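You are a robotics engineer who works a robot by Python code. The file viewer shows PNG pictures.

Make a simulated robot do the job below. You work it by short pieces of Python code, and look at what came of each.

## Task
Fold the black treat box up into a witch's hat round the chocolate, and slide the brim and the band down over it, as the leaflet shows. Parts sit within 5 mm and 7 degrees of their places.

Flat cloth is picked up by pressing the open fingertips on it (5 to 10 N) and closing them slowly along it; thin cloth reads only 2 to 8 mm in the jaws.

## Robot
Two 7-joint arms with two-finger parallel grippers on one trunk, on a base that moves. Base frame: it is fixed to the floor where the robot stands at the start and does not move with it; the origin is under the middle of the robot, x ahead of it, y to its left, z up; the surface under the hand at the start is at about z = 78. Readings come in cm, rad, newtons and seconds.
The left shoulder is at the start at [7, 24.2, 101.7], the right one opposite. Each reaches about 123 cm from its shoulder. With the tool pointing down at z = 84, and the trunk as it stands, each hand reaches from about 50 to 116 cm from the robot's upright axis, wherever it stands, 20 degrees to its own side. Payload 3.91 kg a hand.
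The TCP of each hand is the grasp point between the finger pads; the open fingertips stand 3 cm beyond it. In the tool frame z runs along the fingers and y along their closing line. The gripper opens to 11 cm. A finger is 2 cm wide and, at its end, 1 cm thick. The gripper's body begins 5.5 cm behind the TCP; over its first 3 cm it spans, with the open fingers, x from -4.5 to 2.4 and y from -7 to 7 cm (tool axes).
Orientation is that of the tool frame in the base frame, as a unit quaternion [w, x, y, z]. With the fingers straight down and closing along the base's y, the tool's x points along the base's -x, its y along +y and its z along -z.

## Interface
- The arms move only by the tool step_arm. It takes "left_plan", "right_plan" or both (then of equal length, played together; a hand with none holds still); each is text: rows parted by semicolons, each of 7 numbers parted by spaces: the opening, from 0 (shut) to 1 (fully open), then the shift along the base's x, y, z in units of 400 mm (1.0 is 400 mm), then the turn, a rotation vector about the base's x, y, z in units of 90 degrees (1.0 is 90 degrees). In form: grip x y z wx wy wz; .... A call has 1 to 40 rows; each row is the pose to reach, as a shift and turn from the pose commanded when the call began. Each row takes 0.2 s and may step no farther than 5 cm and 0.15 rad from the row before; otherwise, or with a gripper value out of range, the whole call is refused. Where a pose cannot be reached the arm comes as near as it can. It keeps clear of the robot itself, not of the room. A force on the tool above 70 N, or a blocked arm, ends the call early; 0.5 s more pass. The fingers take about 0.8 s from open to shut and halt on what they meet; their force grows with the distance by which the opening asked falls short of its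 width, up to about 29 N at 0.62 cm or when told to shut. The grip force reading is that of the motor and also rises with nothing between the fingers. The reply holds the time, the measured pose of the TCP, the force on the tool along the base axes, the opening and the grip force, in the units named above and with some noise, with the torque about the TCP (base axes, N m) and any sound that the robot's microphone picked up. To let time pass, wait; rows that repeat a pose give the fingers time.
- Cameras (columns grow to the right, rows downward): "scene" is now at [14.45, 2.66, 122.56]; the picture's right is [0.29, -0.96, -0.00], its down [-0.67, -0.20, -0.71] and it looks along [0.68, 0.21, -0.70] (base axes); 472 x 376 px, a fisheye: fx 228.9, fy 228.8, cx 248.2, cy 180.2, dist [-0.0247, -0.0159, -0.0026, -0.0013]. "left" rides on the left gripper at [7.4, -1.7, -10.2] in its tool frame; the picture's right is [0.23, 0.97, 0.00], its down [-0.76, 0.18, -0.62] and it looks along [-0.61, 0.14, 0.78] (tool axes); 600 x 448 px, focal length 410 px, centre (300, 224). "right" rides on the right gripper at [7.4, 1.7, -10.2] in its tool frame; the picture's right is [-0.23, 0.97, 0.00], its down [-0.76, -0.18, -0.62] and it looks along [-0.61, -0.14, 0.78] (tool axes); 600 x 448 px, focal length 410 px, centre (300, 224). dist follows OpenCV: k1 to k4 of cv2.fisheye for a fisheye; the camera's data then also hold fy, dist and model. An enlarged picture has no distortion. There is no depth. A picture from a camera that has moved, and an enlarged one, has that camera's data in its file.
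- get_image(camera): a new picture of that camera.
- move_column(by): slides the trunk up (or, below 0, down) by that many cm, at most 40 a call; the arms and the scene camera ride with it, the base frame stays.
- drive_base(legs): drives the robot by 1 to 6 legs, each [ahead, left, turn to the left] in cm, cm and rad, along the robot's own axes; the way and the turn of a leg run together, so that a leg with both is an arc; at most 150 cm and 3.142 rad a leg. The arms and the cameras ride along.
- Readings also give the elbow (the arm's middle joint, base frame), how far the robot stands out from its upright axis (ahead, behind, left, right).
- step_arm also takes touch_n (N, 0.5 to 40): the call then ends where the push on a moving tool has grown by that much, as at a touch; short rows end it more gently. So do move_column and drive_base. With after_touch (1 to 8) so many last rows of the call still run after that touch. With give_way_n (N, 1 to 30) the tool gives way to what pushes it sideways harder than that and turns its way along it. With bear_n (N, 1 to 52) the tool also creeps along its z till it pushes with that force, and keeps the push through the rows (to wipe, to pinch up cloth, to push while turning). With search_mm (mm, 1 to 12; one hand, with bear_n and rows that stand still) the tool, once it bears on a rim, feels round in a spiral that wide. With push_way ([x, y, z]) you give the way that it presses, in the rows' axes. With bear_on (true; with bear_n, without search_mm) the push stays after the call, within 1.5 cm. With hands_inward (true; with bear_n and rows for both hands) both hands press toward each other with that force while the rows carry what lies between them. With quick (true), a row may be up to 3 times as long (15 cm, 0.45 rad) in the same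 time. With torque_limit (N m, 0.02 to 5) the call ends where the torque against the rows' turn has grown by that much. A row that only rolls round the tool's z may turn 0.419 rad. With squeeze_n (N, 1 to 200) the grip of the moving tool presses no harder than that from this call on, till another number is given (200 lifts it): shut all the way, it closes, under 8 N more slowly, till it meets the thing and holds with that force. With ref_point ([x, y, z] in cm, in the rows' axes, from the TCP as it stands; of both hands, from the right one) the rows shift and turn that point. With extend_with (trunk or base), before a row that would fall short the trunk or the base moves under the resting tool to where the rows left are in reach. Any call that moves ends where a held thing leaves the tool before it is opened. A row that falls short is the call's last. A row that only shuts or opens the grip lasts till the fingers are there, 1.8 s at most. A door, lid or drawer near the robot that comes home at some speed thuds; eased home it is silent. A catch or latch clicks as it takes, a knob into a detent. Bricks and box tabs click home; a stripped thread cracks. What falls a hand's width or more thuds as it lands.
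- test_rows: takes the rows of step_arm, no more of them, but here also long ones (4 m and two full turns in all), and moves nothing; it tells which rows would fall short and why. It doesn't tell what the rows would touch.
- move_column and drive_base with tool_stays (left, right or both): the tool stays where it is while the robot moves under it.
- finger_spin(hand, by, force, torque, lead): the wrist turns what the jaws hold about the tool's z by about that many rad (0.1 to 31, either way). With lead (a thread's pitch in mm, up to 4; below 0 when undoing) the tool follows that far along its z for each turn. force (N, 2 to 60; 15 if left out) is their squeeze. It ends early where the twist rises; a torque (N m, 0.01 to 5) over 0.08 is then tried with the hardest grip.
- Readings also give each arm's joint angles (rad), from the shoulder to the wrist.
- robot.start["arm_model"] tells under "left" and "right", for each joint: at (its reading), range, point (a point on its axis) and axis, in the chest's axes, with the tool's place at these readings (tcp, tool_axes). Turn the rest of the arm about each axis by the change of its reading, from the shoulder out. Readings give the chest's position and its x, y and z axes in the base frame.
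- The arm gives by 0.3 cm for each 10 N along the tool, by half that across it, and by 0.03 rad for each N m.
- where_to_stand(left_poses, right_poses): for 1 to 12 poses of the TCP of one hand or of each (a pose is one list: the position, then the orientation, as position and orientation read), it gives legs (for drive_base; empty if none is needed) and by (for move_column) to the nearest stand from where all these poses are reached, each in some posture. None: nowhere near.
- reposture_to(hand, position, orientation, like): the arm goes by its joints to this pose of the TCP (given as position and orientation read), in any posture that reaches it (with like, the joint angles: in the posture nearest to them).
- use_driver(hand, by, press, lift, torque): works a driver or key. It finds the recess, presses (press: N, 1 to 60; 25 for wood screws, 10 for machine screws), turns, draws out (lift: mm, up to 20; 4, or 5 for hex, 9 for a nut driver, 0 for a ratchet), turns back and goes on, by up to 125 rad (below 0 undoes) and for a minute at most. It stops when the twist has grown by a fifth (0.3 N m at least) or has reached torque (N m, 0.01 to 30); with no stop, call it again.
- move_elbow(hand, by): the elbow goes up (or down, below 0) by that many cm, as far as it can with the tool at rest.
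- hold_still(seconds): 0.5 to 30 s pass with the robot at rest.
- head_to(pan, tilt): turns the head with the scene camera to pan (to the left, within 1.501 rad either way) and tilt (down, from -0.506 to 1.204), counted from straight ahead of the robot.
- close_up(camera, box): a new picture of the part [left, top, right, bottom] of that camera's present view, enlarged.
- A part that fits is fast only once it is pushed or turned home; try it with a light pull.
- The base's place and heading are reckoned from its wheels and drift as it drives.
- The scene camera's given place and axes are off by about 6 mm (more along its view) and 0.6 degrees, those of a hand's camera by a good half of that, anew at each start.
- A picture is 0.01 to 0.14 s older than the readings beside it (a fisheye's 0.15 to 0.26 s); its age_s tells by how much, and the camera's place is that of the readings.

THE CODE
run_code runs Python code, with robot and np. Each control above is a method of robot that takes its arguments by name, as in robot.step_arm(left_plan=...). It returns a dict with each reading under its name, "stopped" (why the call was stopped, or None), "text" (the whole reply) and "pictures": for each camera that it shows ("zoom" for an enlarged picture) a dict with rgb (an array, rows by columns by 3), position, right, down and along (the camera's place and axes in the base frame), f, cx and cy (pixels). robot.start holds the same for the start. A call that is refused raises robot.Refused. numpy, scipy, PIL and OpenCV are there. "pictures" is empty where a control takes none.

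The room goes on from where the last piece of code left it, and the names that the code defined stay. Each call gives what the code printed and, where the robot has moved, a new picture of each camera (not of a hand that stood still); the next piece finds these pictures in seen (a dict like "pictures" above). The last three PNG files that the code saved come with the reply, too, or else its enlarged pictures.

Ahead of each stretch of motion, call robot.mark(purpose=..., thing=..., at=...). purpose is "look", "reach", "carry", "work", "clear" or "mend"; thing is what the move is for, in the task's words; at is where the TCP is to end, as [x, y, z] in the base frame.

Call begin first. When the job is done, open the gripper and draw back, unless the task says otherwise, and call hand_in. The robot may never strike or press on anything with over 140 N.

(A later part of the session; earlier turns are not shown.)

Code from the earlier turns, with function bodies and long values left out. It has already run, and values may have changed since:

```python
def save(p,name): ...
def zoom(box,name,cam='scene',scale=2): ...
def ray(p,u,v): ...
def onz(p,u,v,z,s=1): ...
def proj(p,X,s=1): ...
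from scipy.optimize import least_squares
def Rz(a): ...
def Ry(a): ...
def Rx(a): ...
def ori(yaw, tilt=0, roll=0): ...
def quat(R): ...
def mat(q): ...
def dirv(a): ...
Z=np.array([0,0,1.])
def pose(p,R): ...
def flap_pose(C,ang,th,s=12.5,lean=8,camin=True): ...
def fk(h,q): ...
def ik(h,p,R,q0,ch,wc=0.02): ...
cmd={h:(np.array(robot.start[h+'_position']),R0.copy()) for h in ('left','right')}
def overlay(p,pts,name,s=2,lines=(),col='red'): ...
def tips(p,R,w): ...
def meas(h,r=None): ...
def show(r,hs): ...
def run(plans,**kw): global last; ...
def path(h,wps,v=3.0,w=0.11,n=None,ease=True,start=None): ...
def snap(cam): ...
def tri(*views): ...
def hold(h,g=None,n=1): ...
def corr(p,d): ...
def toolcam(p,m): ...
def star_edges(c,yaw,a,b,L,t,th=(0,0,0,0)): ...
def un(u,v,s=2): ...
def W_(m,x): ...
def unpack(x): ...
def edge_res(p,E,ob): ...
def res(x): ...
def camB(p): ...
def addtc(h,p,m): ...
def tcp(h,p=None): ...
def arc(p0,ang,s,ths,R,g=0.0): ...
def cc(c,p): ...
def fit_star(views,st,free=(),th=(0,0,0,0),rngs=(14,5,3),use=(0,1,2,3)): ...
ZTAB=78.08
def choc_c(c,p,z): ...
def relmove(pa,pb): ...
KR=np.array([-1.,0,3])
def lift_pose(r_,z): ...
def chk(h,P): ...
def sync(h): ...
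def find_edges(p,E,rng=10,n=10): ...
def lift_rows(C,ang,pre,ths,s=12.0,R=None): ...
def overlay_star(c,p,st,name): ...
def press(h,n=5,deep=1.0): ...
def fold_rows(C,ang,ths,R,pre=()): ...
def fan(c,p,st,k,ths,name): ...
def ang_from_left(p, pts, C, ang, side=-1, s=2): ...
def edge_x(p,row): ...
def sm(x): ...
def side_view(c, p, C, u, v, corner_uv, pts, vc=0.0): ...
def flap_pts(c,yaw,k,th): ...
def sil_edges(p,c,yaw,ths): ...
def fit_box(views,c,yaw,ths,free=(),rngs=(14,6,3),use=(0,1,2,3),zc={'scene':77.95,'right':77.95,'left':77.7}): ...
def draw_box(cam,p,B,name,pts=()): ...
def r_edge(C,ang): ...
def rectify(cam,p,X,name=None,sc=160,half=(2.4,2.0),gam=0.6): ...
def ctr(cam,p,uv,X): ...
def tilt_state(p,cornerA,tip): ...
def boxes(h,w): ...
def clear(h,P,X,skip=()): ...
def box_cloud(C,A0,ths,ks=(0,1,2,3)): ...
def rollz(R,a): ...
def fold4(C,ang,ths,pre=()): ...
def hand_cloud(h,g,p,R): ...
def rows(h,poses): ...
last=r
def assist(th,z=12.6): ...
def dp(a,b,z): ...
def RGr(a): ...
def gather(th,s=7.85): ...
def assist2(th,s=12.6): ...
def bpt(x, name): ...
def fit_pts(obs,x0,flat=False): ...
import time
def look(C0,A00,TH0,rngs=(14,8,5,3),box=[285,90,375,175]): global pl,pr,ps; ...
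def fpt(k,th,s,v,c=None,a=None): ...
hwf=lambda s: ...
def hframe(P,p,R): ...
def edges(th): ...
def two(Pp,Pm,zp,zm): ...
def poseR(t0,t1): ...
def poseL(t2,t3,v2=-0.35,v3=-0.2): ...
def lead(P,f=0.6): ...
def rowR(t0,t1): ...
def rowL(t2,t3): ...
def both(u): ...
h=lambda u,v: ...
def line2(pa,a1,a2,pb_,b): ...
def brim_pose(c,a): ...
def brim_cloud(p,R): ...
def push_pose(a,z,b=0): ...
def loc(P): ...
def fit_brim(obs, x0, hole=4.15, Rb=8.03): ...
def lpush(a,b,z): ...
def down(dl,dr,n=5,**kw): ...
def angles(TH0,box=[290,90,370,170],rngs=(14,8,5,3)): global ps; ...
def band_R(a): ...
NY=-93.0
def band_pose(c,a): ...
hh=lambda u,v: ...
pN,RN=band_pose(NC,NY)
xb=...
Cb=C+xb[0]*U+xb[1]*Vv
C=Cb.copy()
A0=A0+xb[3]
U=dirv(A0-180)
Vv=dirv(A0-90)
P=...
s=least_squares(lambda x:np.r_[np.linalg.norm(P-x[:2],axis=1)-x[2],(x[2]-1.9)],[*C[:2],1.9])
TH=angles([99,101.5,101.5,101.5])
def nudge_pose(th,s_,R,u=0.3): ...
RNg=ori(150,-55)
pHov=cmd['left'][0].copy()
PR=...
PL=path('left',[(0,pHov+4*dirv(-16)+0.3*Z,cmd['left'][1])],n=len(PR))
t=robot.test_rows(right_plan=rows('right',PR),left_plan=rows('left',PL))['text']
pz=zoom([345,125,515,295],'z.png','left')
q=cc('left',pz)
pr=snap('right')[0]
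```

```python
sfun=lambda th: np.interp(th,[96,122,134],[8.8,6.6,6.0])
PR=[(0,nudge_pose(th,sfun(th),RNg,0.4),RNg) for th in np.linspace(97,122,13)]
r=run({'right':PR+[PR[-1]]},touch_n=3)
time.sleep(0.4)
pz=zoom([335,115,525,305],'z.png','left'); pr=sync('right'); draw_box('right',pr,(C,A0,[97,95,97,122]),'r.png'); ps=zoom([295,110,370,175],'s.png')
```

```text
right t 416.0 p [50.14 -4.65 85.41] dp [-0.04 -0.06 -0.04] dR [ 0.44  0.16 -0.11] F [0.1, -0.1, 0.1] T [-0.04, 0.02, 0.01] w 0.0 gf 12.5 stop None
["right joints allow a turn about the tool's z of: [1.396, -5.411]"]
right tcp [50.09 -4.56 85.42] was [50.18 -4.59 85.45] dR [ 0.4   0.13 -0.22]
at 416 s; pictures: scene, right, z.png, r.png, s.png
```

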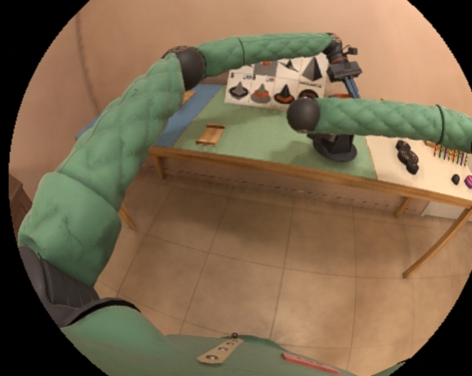

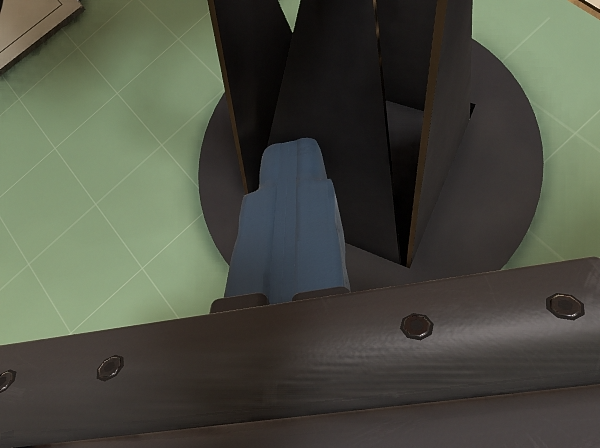

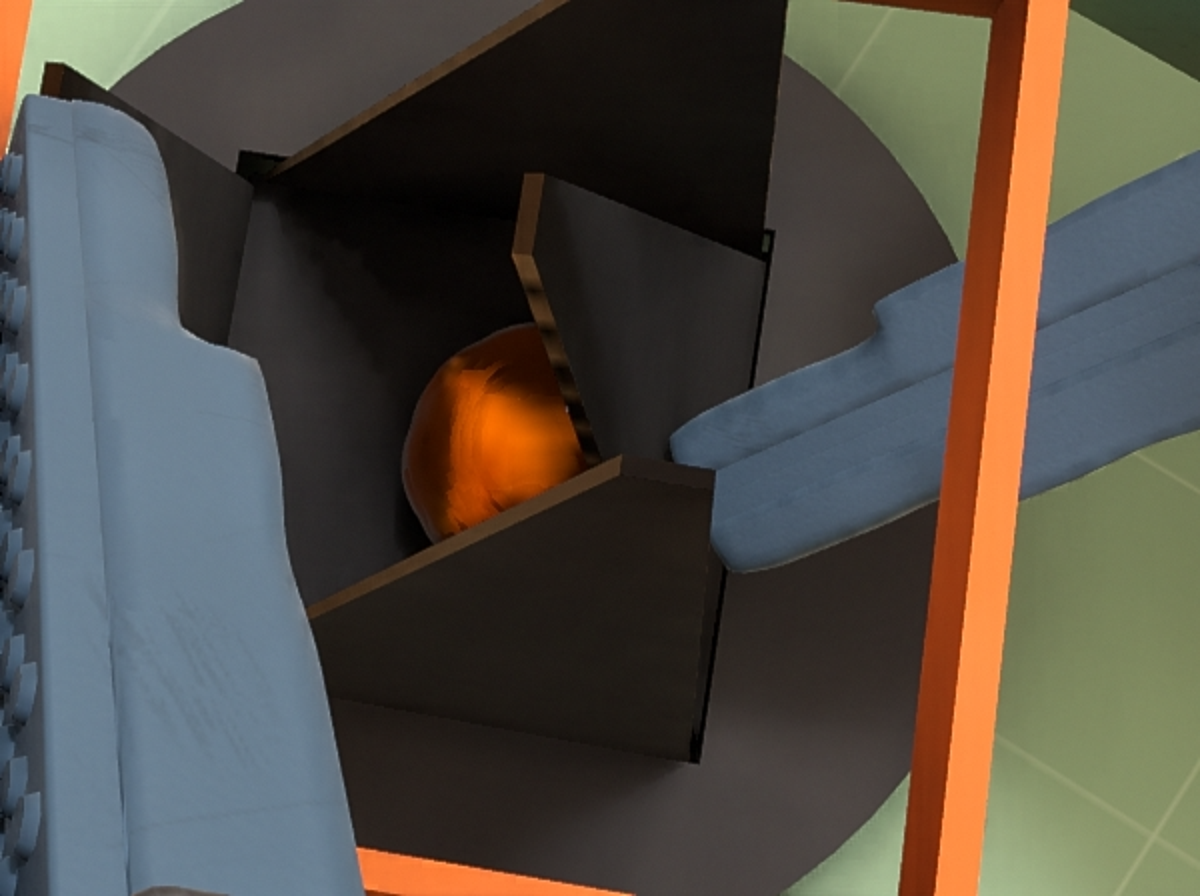

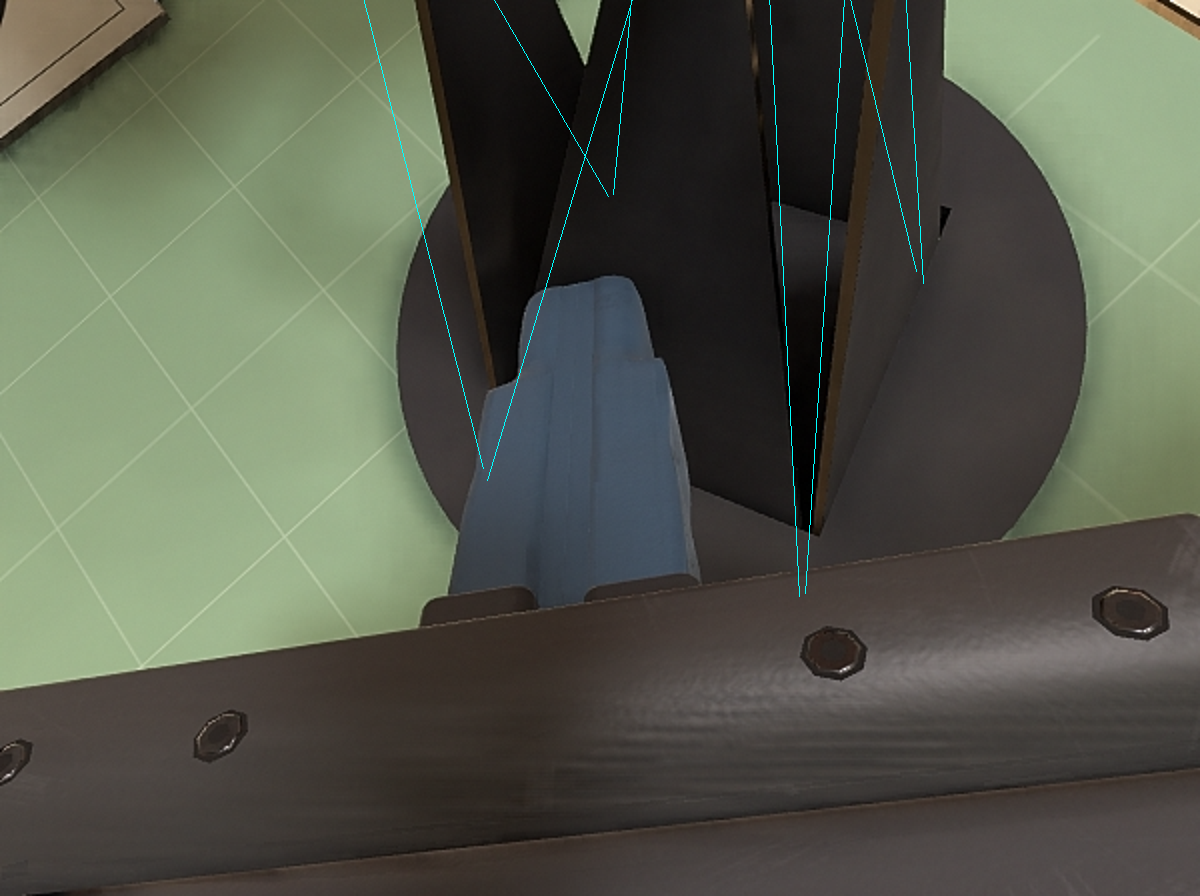

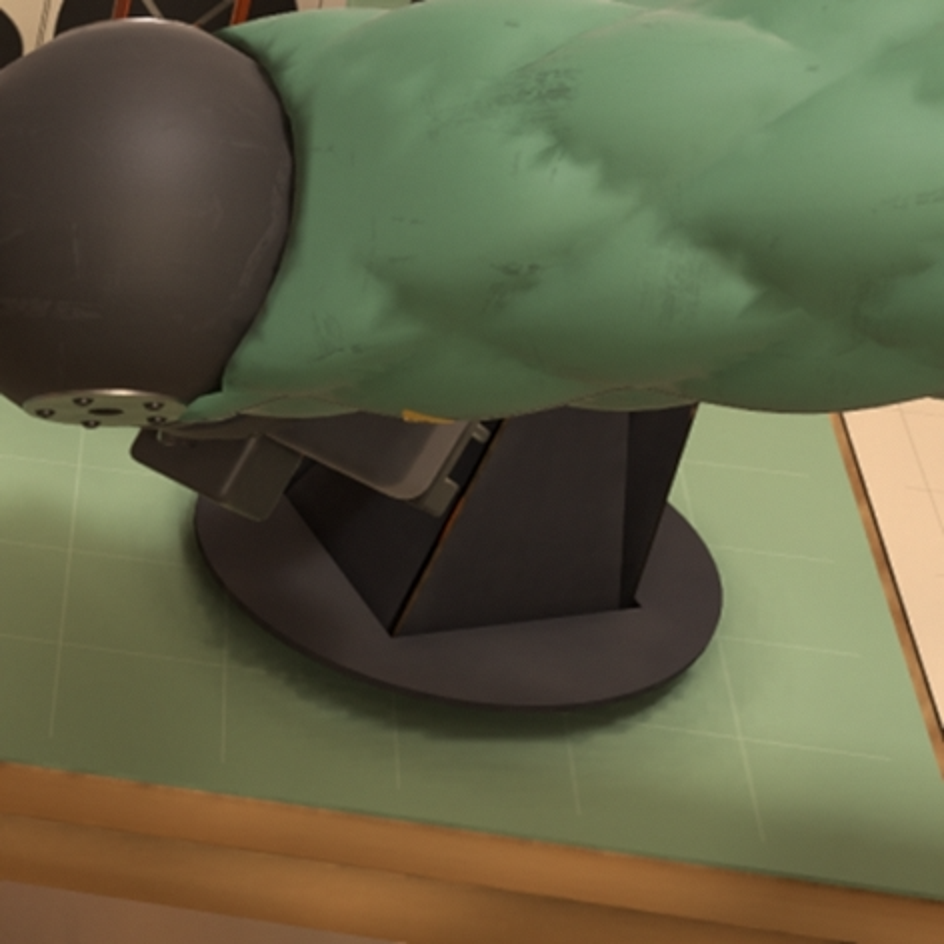

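```python
q=cc('left',pz)
xb=fit_brim([('left',pz,{0:(238,149),3:(776,229),2:(700,763)},[(110,88),(240,0),(785,55),(957,260),(910,775),(790,895)]),
             ('right',pr,{3:(820,536),0:(951,207)},[(397,350),(448,183),(456,528),(1086,320),(945,77),(1005,538)]),
             ('scene',ps,{3:(393,638),0:(641,607),2:(284,492)},[(722,595),(540,702),(196,515)])],[0,-1,1.5,0,0,0])
x=fit_pts([('left',pz,{'c0':(254,182),'t3m':(528,214),'t2m':(666,472),'t1a':(55,63)})],[*(C-0.8*Vv),A0+xb[3],0,0,97,80,97,113],flat=True)
print(loc(x[:3]))
print('finger',loc(cmd['right'][0]+RNg@np.array([0.93,0.93,2.95])),loc(cmd['right'][0]+RNg@np.array([-0.93,0.93,2.95])))
print('choc left edge',loc(onz(q,402,462,ZTAB+1.22,2)))
```

```text
brim [ 0.06 -1.46  1.32 -2.03  0.12  1.52  4.14  8.07] rms 0.107
[ 52.51  -8.6   78.08 207.83   0.    -0.    97.    82.64  97.04 113.59] rms 0.02 max 0.04
[ 0.03 -1.25  0.  ]
finger [0.61 0.45 6.41] [0.07 1.37 4.89]
choc left edge [ 0.4  -2.49  1.22]
at 416 s; pictures: none, as the robot has not moved
```

```python
C=np.r_[x[:2],ZTAB]; A0=x[3]; U=dirv(A0-180); Vv=dirv(A0-90); TH=list(x[6:])
KC=np.array([0.93,0.93,2.95])
def nudge2(th,s_,R,u=0.3): return fpt(3,th,s_,-u)-R@KC
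def band_cloud(p,R):
    a=np.degrees(np.arctan2(*(R@RN.T@dirv(NY))[1::-1])); c=p+R@np.array(KR)-3.91*dirv(a+90)-1.3*Z
    return np.array([c+w*dirv(a+90*k)+b*w*dirv(a+90*k+90)+z*Z for k in range(4) for b in np.linspace(-1,1,11) for z,w in ((0,4.4),(2.75,3.65))])
for hd in (142,136,130):
    R2=ori(hd,-55)
    P1=path('right',[(0,nudge2(106,8.5,ori(146,-55)),ori(146,-55)),(0,nudge2(102,11.6,R2),R2)],v=0.6,w=0.04)
    P2=[(0,nudge2(th,s_,R2),R2) for th,s_ in zip(np.linspace(104,133.5,14),np.linspace(11.5,10.2,14))]
    print(hd,len(P1),robot.test_rows(right_plan=rows('right',P1+P2))['text'])
    print(clear('right',P1+P2,box_cloud(C,A0,TH,ks=(0,1,2))))
    for d in (0,2):
        pL_=cmd['left'][0]+d*Z
        print(d,clear('right',(P1+P2)[::3]+P2[-1:],np.r_[hand_cloud('left',0,pL_,cmd['left'][1]),band_cloud(pL_,cmd['left'][1])]))
print(last['right_joint angles'],last['right_elbow'])
```

```text
142 11 every row is in reach
1.4tip-1 1.4tip-1 1.5tip-1 1.6tip-1 1.6tip-1 1.6tip-1 1.7tip-1 1.7tip-1 1.7tip-1 1.7tip-1 1.7tip-1 1.4tip-1 1.1tip-1 0.9tip-1 0.9tip-1 1.0tip-1 1.0tip-1 1.0tip-1 1.1tip-1 1.1tip-1 1.2fin+1 1.1fin+1 1.0fin+1 0.9fin+1 0.8fin+1
0 5.0cam 5.2rail 4.1fin+1 2.9fin+1 2.6fin+1 2.5fin+1 2.4rail 1.8rail 2.1rail 2.1rail
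2 4.3cam 5.1cam 5.4rail 4.5fin+1 4.2fin+1 3.5rail 3.1rail 2.3cam 1.2cam 1.2cam
136 11 every row is in reach
1.4tip-1 1.4tip-1 1.5tip-1 1.6tip-1 1.6tip-1 1.6tip-1 1.6tip-1 1.6tip-1 1.6tip-1 1.6tip-1 1.5tip-1 1.2tip-1 0.9tip-1 0.9tip-1 0.9tip-1 0.9tip-1 0.9tip-1 1.0tip-1 1.0fin-1 1.0fin-1 1.0fin-1 1.0fin-1 1.1fin-1 1.1fin-1 1.2fin-1
0 5.0cam 5.2rail 4.2fin+1 3.0fin+1 2.7fin+1 2.6fin+1 2.5rail 1.8rail 2.1rail 2.1rail
2 4.3cam 5.1cam 5.5rail 4.6fin+1 4.3fin+1 3.6rail 3.2rail 2.3cam 1.2cam 1.2cam
130 13 every row is in reach
1.4tip-1 1.4tip-1 1.5tip-1 1.6tip-1 1.6tip-1 1.6tip-1 1.6tip-1 1.6tip-1 1.6tip-1 1.5tip-1 1.5tip-1 1.4tip-1 1.3tip-1 1.0tip-1 0.8tip-1 0.8tip-1 0.8tip-1 0.9tip-1 0.9tip-1 0.8fin-1 0.7fin-1 0.7fin-1 0.8fin-1 0.8fin-1 0.8fin-1 0.9fin-1 0.9fin-1
0 5.0cam 5.2rail 4.4fin+1 3.5fin+1 2.9fin+1 2.7fin+1 2.7fin+1 2.3rail 1.9rail 2.1rail
2 4.3cam 5.0cam 5.7rail 5.1fin+1 4.5fin+1 4.4fin+1 3.5rail 3.2cam 1.9cam 1.2cam
[1.74, 0.457, -1.857, 1.979, -2.372, 1.772, 2.051] [28.19, -44.69, 109.29]
at 416 s; pictures: scene
```

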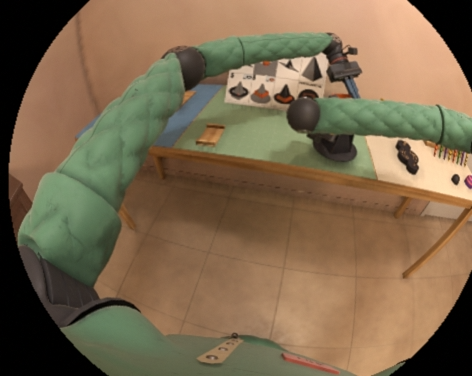

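```python
R2=ori(140,-55); s2=lambda th: np.interp(th,[103,134],[11.5,10.2])
P1=path('right',[(0,nudge2(106,8.5,ori(146,-55)),ori(146,-55)),(0,nudge2(102,11.6,R2),R2)],v=0.7,w=0.04)
P2=[(0,nudge2(th,s2(th),R2),R2) for th in np.linspace(103.5,125,14)]
r=run({'right':P1+P2+P2[-1:]},touch_n=3); print(r['right_elbow'])
time.sleep(0.4)
pz=zoom([325,115,515,305],'z.png','left'); pr=sync('right'); draw_box('right',pr,(C,A0,[97,82,97,125]),'r.png'); ps=zoom([295,100,380,175],'s.png')
```

```text
right t 421.5 p [52.   -7.52 87.73] dp [ 0.07 -0.12 -0.02] dR [ 0.57  0.13 -0.24] F [-0.7, 0.7, 0.5] T [0.0, 0.01, -0.01] w 0.0 gf 12.6 stop None
["right joints allow a turn about the tool's z of: [1.047, -5.411]"]
[27.24, -43.03, 116.69]
right tcp [51.95 -7.43 87.72] was [51.93 -7.4  87.75] dR [ 0.53  0.22 -0.26]
at 422 s; pictures: scene, right, z.png, r.png, s.png
```

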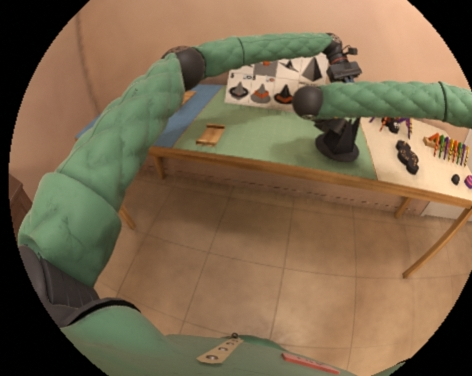

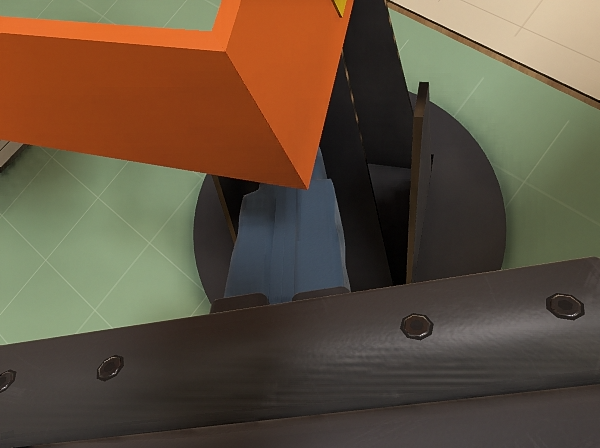

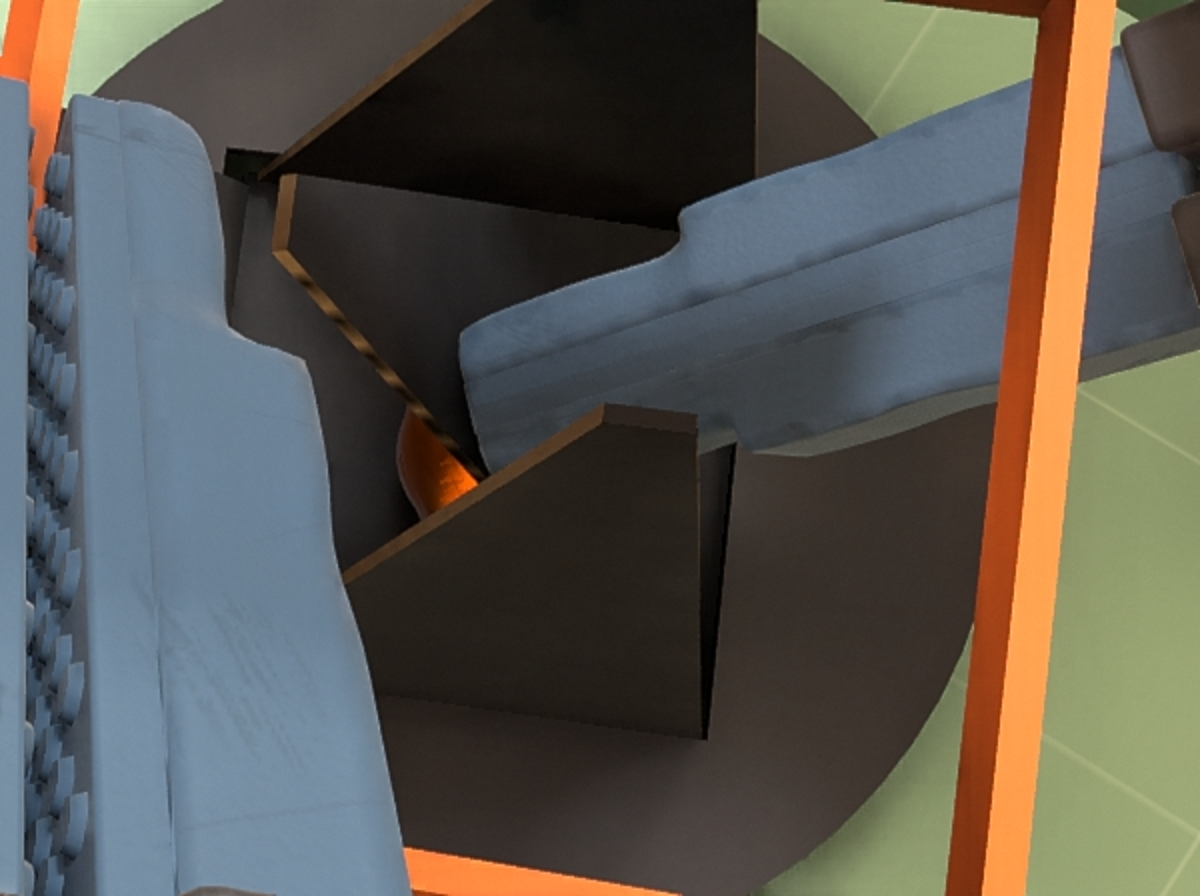

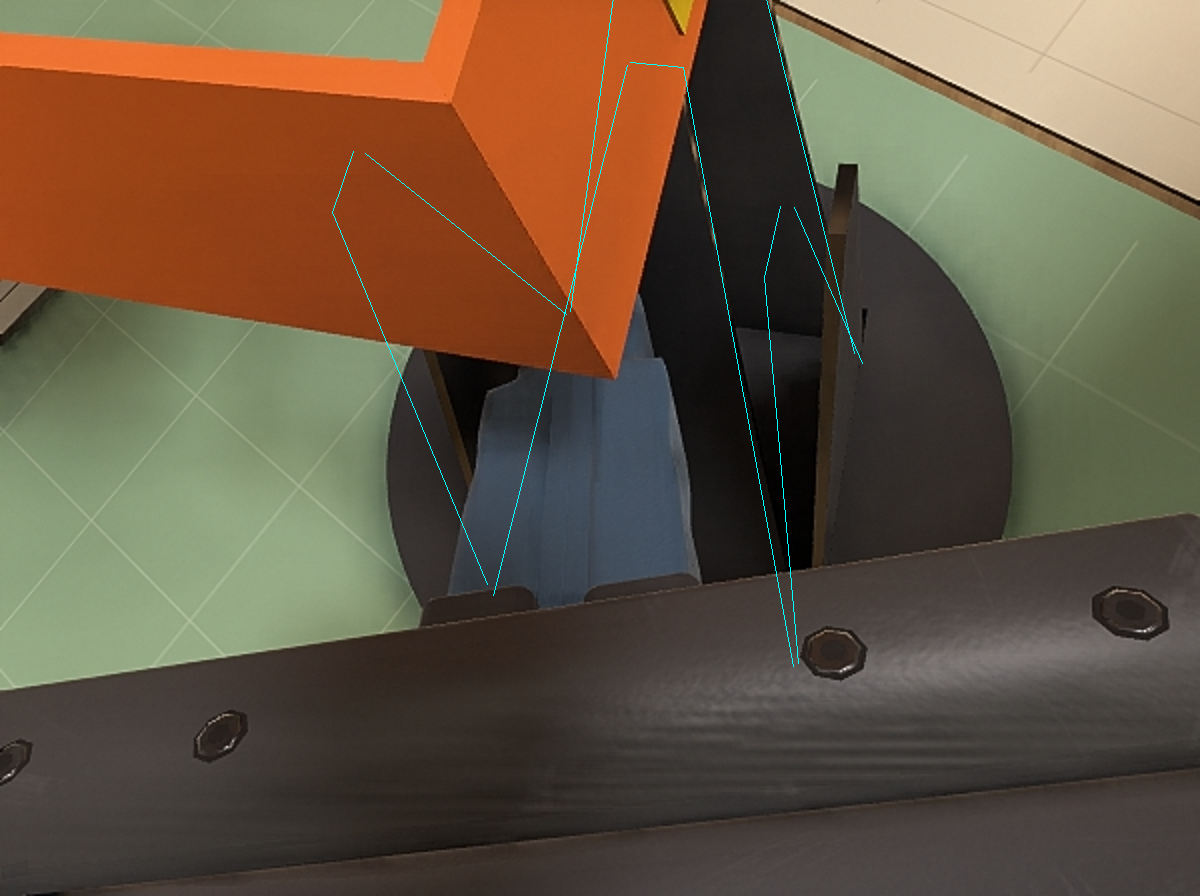

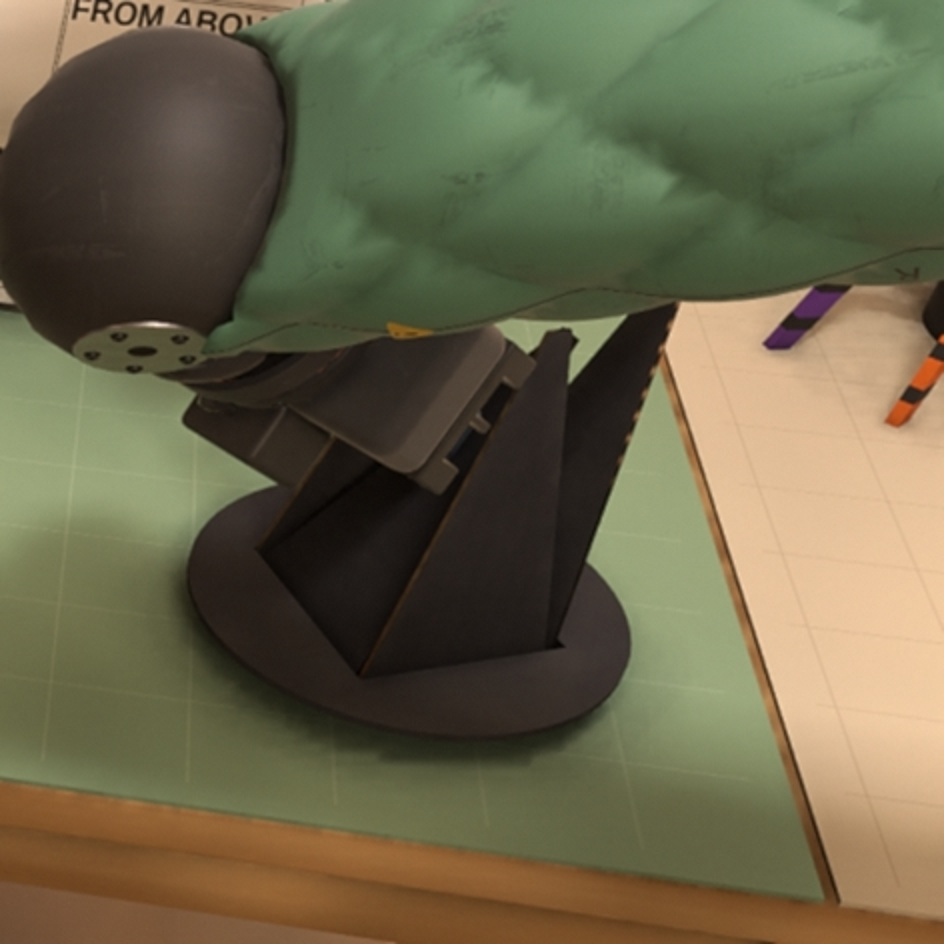

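```python
q=cc('left',pz)
x=fit_pts([('left',pz,{'c0':(250,186),'t3m':(284,213),'t2m':(650,418)})],[*C,A0,0,0,97,80,97,122],flat=True)
print(loc(x[:3])); C=np.r_[x[:2],ZTAB]; A0=x[3]; U=dirv(A0-180); Vv=dirv(A0-90); TH=[94,80,x[8],x[9]]
k=loc(cmd['right'][0]+R2@KC); print('finger',k,'angle',np.degrees(np.arctan2(k[2]-.075,k[1]-4.33)),'s',np.hypot(k[2]-.075,k[1]-4.33))
print('choc left edge',loc(onz(q,394,455,ZTAB+1.22,2)))
```

```text
[ 52.82  -9.2   78.08 210.26   0.    -0.    97.    80.    98.64 123.35] rms 0.041 max 0.07
[-0.01 -0.68 -0.  ]
finger [ 0.27 -1.12  8.71] angle 122.25816581266447 s 10.211058955857617
choc left edge [ 0.39 -1.42  1.22]
at 422 s; pictures: none, as the robot has not moved
```

```python
P2=[(0,nudge2(th,s_,R2),R2) for th,s_ in zip(np.linspace(122.3,131.3,9)[1:],np.linspace(10.2,9.2,9)[1:])]
XL=np.r_[hand_cloud('left',0,*cmd['left']),band_cloud(*cmd['left'])]
print(clear('right',P2,XL)); print(clear('right',P2,box_cloud(C,A0,TH,ks=(0,1,2))))
r=run({'right':P2+P2[-1:]},touch_n=2.5)
time.sleep(0.4)
pz=zoom([325,115,515,305],'z.png','left'); pr=sync('right'); ps=zoom([295,100,380,175],'s.png')
```

```text
1.9rail 1.9rail 2.0rail 2.1rail 2.2rail 2.3rail 2.4cam 2.2cam
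0.8fin-1 0.9fin-1 0.9fin-1 0.9fin-1 1.0fin-1 1.0fin-1 1.0fin-1 1.0fin-1
right t 423.5 p [52.37 -8.   85.98] dp [ 0.06 -0.03 -0.02] dR [ 0.57  0.13 -0.24] F [-1.3, 0.3, 0.6] T [-0.03, 0.02, 0.0] w 0.0 gf 13.2 stop None
["right joints allow a turn about the tool's z of: [1.047, -5.411]"]
right tcp [52.31 -7.91 86.  ] was [52.31 -7.97 86.  ] dR [ 0.54  0.18 -0.24]
at 424 s; pictures: scene, right, z.png, s.png
```

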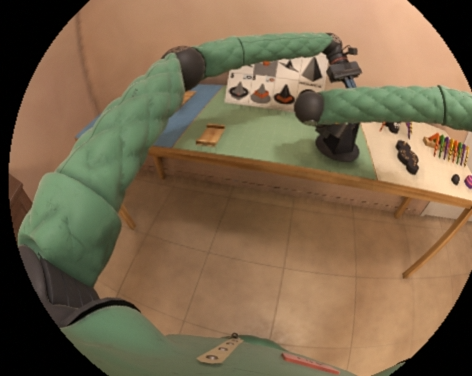

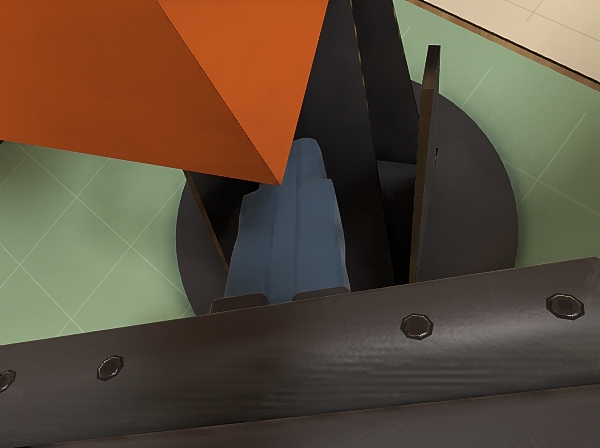

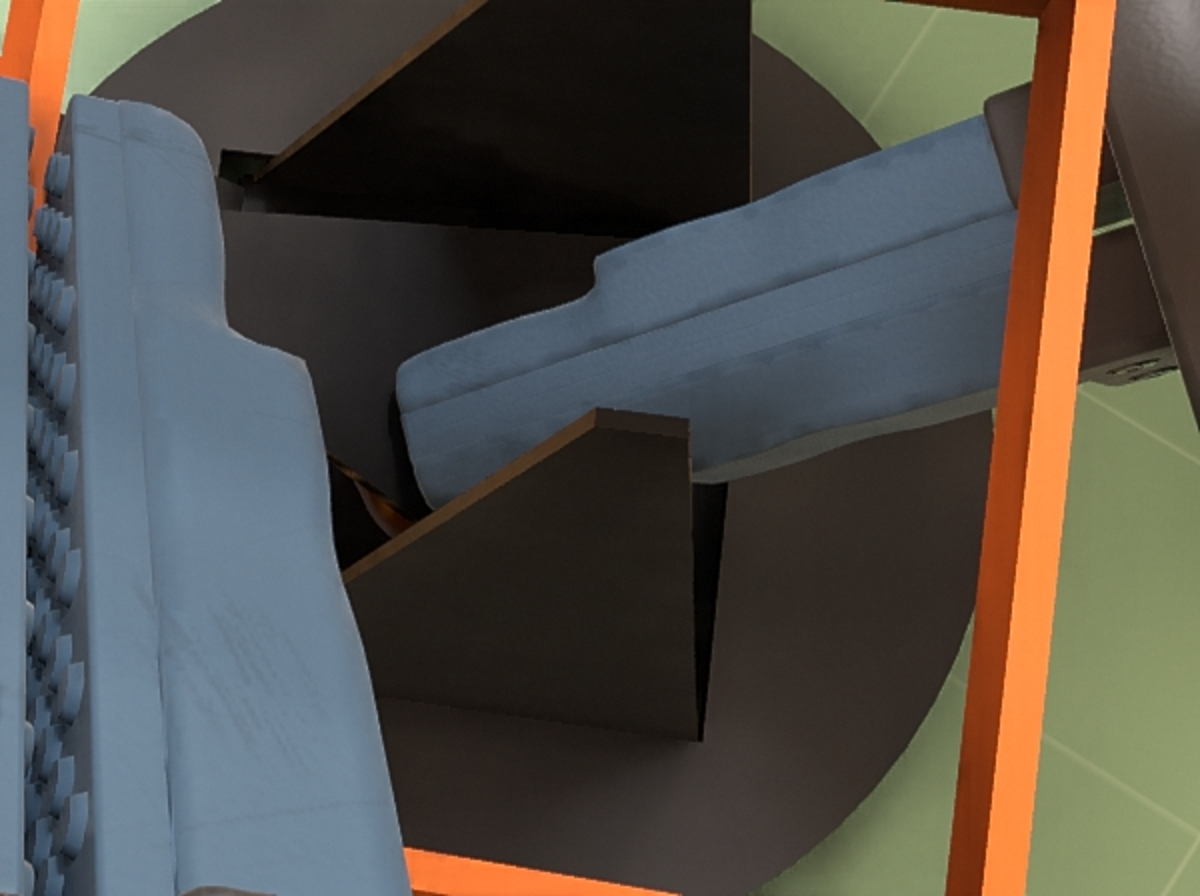

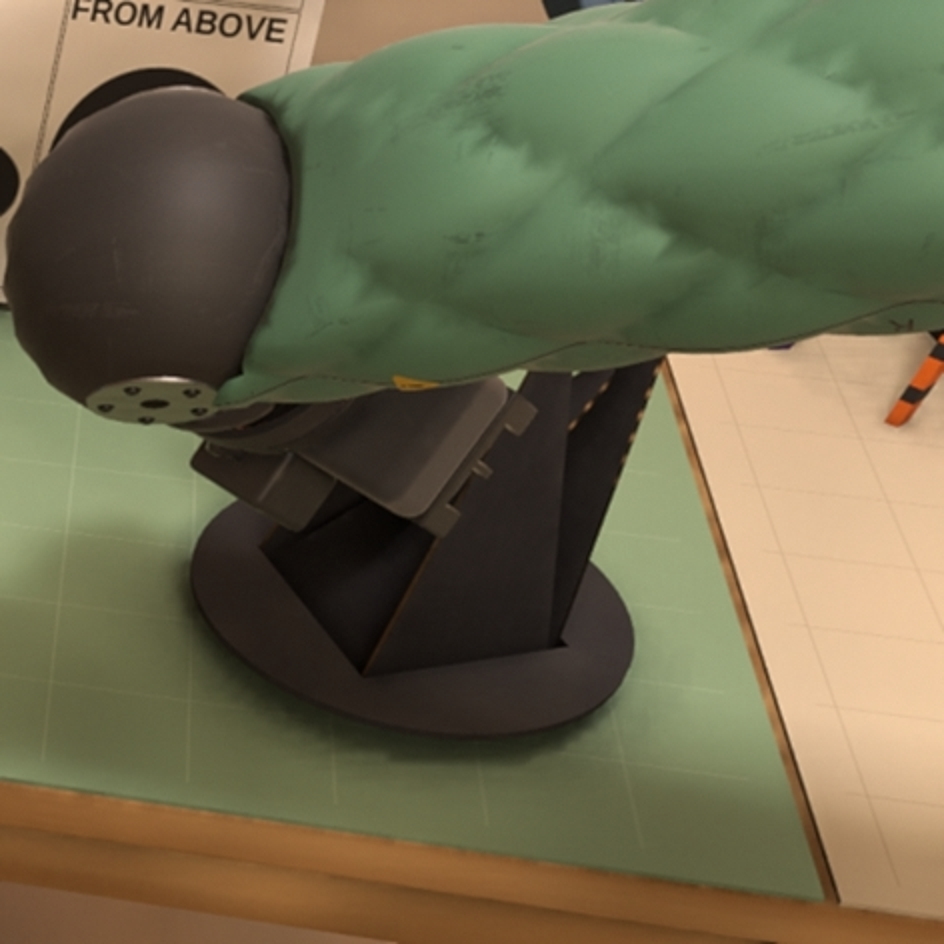

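```python
C=C-0.1*Vv
P2=[(0,nudge2(th,s_,R2),R2) for th,s_ in zip(np.linspace(130.8,92,17)[1:],np.linspace(9.2,9.0,17)[1:])]
print(clear('right',P2,XL)); print(clear('right',P2,box_cloud(C,A0,TH,ks=(0,2))))
robot.mark(purpose='clear',thing='the flap of the treat box',at=list(map(float,P2[-1][1])))
r=run({'right':P2})
time.sleep(0.5)
pz=zoom([325,115,515,305],'z.png','left'); pr=sync('right'); overlay(pr,[],'r.png'); ps=zoom([295,100,380,175],'s.png')
```

```text
2.5rail 2.5rail 2.6rail 2.8rail 2.9rail 3.2rail 3.4rail 3.7rail 4.0rail 4.4fin+1 4.5fin+1 4.7fin+1 4.8fin+1 5.0fin+1 5.2fin+1 5.5fin+1
1.0fin-1 1.0fin-1 1.0fin-1 1.0tip-1 0.9tip-1 1.0tip-1 0.9tip-1 0.9tip-1 0.9tip-1 1.0tip-1 1.3tip-1 1.6tip-1 1.9tip-1 2.2tip-1 2.6tip-1 2.9tip-1
right t 427.2 p [49.45 -3.11 88.1 ] dp [ 0.   -0.05  0.02] dR [ 0.44  0.07 -0.27] F [0.0, -0.3, -1.2] T [0.01, 0.0, -0.03] w 0.0 gf 13.0 stop None
["right joints allow a turn about the tool's z of: [0.873, -5.411]"]
right tcp [49.43 -3.1  88.12] was [49.45 -3.06 88.08] dR [ 0.53  0.15 -0.18]
at 427 s; pictures: scene, right, z.png, r.png, s.png
```

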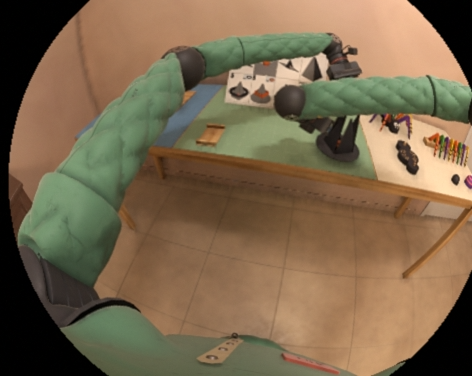

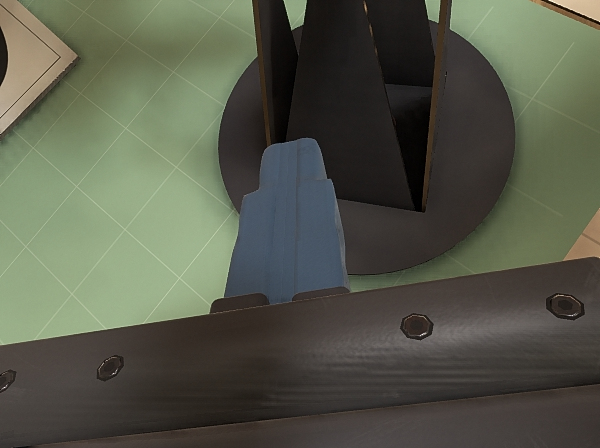

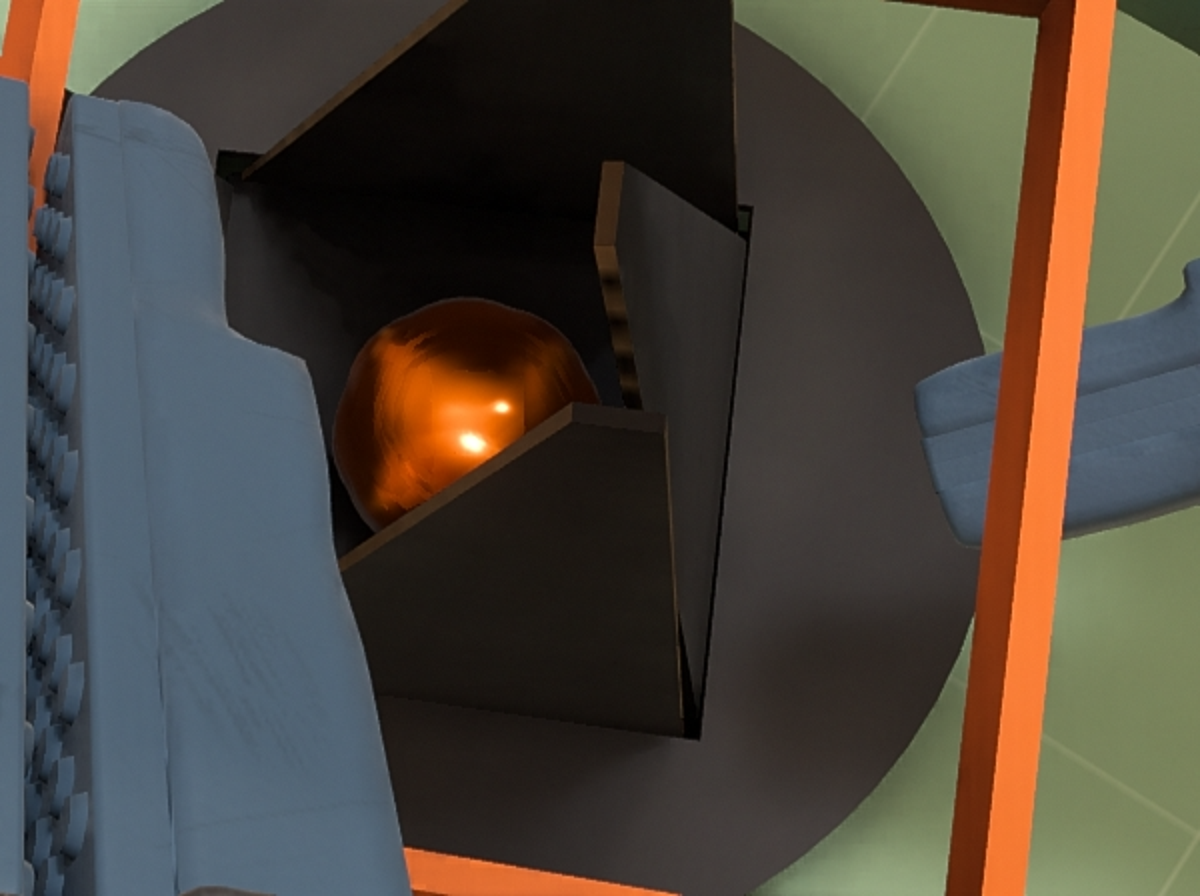

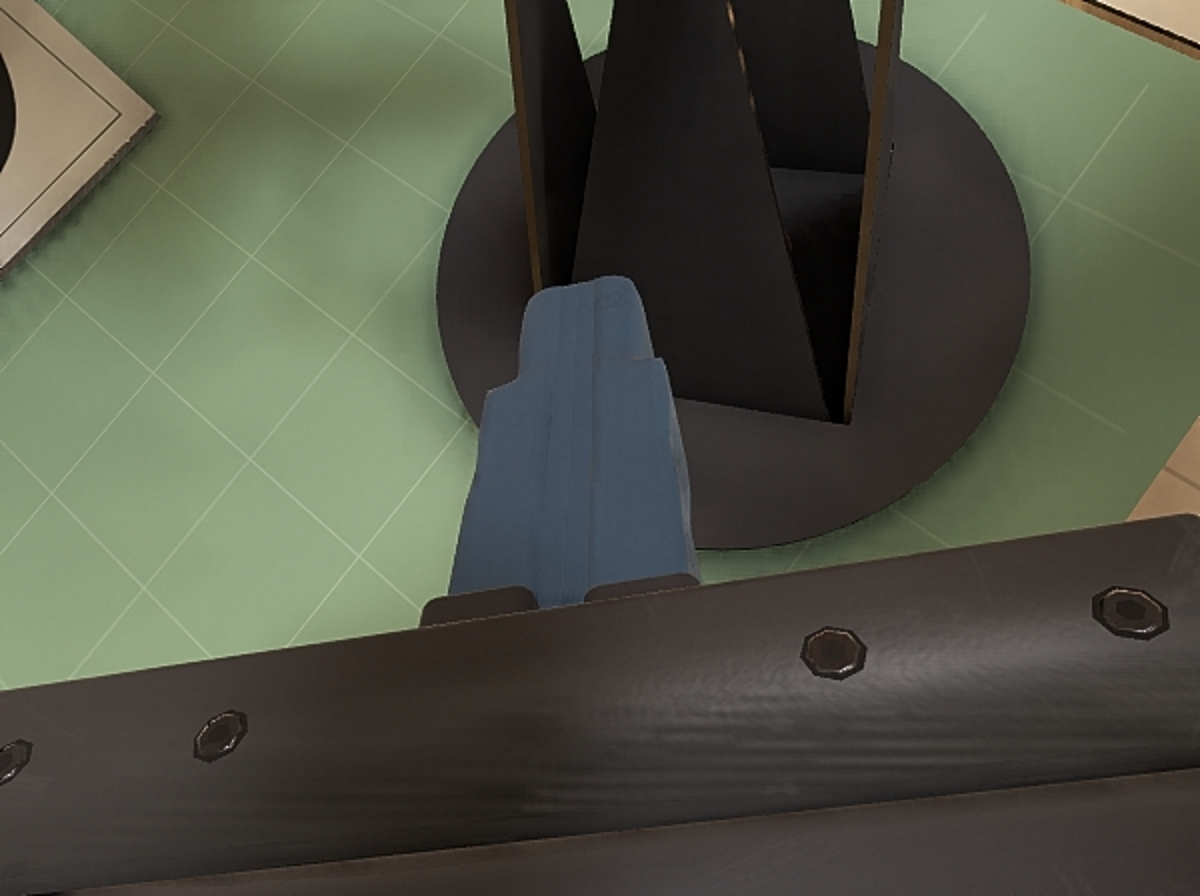

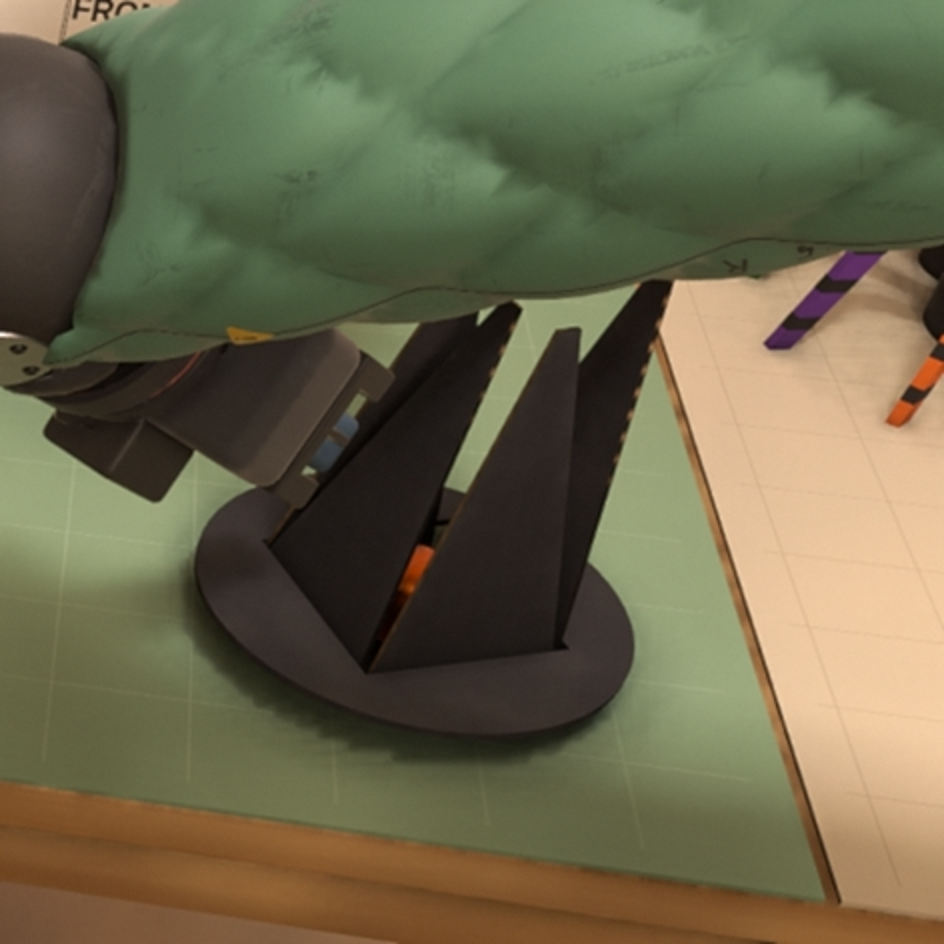

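```python
q=cc('left',pz)
x=fit_pts([('left',pz,{'c0':(238,186),'t3m':(609,203),'t2m':(618,417),'t1a':(68,88)}),('scene',ps,{'t0m':(567,329),'t3m':(513,305)})],[*C,A0,0,0,96,80,97,108],flat=True)
C=np.r_[x[:2],ZTAB]; A0=x[3]; U=dirv(A0-180); Vv=dirv(A0-90); TH=list(x[6:])
xb=fit_brim([('left',pz,{0:(217,150),3:(754,206),2:(701,740)},[(95,90),(222,0),(735,20),(862,128),(984,345),(972,620),(760,893)]),
             ('right',pr,{3:(850,425),0:(895,143)},[(436,290),(513,115),(476,420),(1030,265),(900,58),(740,548),(920,483)]),
             ('scene',ps,{3:(370,673),0:(569,647),2:(268,542)},[(634,645),(480,732),(196,560)])],[0,-0.4,1.5,0,0,0])
P=np.array([onz(q,*uv,ZTAB+1.22,2) for uv in [(333,432),(350,372),(385,323),(440,299),(475,296),(530,311),(572,345),(597,398),(345,490),(375,528)]])[:,:2]
s=least_squares(lambda x:np.linalg.norm(P-x[:2],axis=1)-x[2],[*C[:2],1.9]); print('choc',loc(np.r_[s.x[:2],ZTAB]),s.x[2])
print('flap edges at brim',[loc(onz(q,*uv,ZTAB+1.2,2)) for uv in [(268,155),(737,204),(683,737),(217,150),(754,206),(701,740)]])
```

```text
[ 52.93  -9.32  78.08 210.23   0.    -0.    94.96  85.14  98.69 108.62] rms 0.055 max 0.12
brim [-0.13 -0.34  1.52 -0.76  2.01 -0.72  4.13  8.02] rms 0.095
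choc [-0.19 -0.16  0.  ] 2.081474345145048
flap edges at brim [array([-4.24, -3.74,  1.2 ]), array([-4.22,  3.55,  1.2 ]), array([4.1, 3.5, 1.2]), array([-4.23, -4.56,  1.2 ]), array([-4.22,  3.81,  1.2 ]), array([4.11, 3.76, 1.2 ])]
at 427 s; pictures: none, as the robot has not moved
```

```python
C=C-0.06*U-0.08*Vv
RP=ori(A0,-64)
def kp(a,b,z,R): return C+a*U+b*Vv+z*Z-R@KR
Ra,Rb=ori(156,-57),ori(190,-61)
PR=path('right',[(0.1,kp(-4.8,6.3,7.3,Ra),Ra),(0.7,kp(-8.5,3.2,5.8,Rb),Rb),(1,kp(-7,-0.1,4.3,RP),RP),(1,kp(-1.0,-0.2,3.0,RP),RP),(1,kp(0,-0.25,2.0,RP),RP)],v=1.6,w=0.085)
X=box_cloud(C,A0,TH); print(len(PR),clear('right',PR,X)); print(clear('right',PR,XL))
t=robot.test_rows(right_plan=rows('right',PR))['text']; print(t)
if t.startswith('every') and min(float(a[:3]) for a in clear('right',PR,X).split())>0.5:
    robot.mark(purpose='reach',thing='the brim',at=list(map(float,PR[-1][1])))
    r=run({'right':PR},squeeze_n=30); print(r['right_elbow'])
    time.sleep(0.3); pr=sync('right')
    pz=zoom([300,80,540,320],'z.png','left'); ps=zoom([290,90,385,178],'s.png')
```

```text
22 2.7tip+1 3.0tip+1 2.9tip+1 3.1tip+1 3.2tip+1 3.3tip+1 3.4tip+1 3.7tip+1 4.2tip+1 4.4tip-1 4.7tip-1 4.9tip-1 4.9tip-1 4.5tip-1 4.1tip-1 3.7tip-1 2.9tip+1 1.6tip+1 1.0tip+1 0.9fin+1 0.9fin+1 1.0fin+1
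5.5fin+1 5.9fin+1 6.5fin+1 7.1tip-1 7.4tip-1 7.6tip-1 7.9tip-1 8.2tip-1 8.5tip-1 8.9tip-1 9.4tip-1 9.9tip-1 10.2tip-1 10.4tip-1 10.5tip-1 10.4tip+1 10.2tip+1 9.6cam 7.9cam 6.3cam 5.2cam 4.7cam
every row is in reach
right t 432.1 p [ 51.07 -10.8   82.28] dp [-0.03 -0.03 -0.01] dR [0.09 0.37 0.1 ] F [0.4, -0.3, -0.7] T [0.01, 0.01, 0.05] w 10.8 gf 0.1 stop None
["right joints allow a turn about the tool's z of: [3.316, -4.538]"]
[15.33, -63.82, 102.31]
right tcp [ 51.04 -10.77  82.28] was [ 51.1  -10.77  82.29] dR [0.04 0.38 0.03]
at 432 s; pictures: scene, right, z.png, s.png
```

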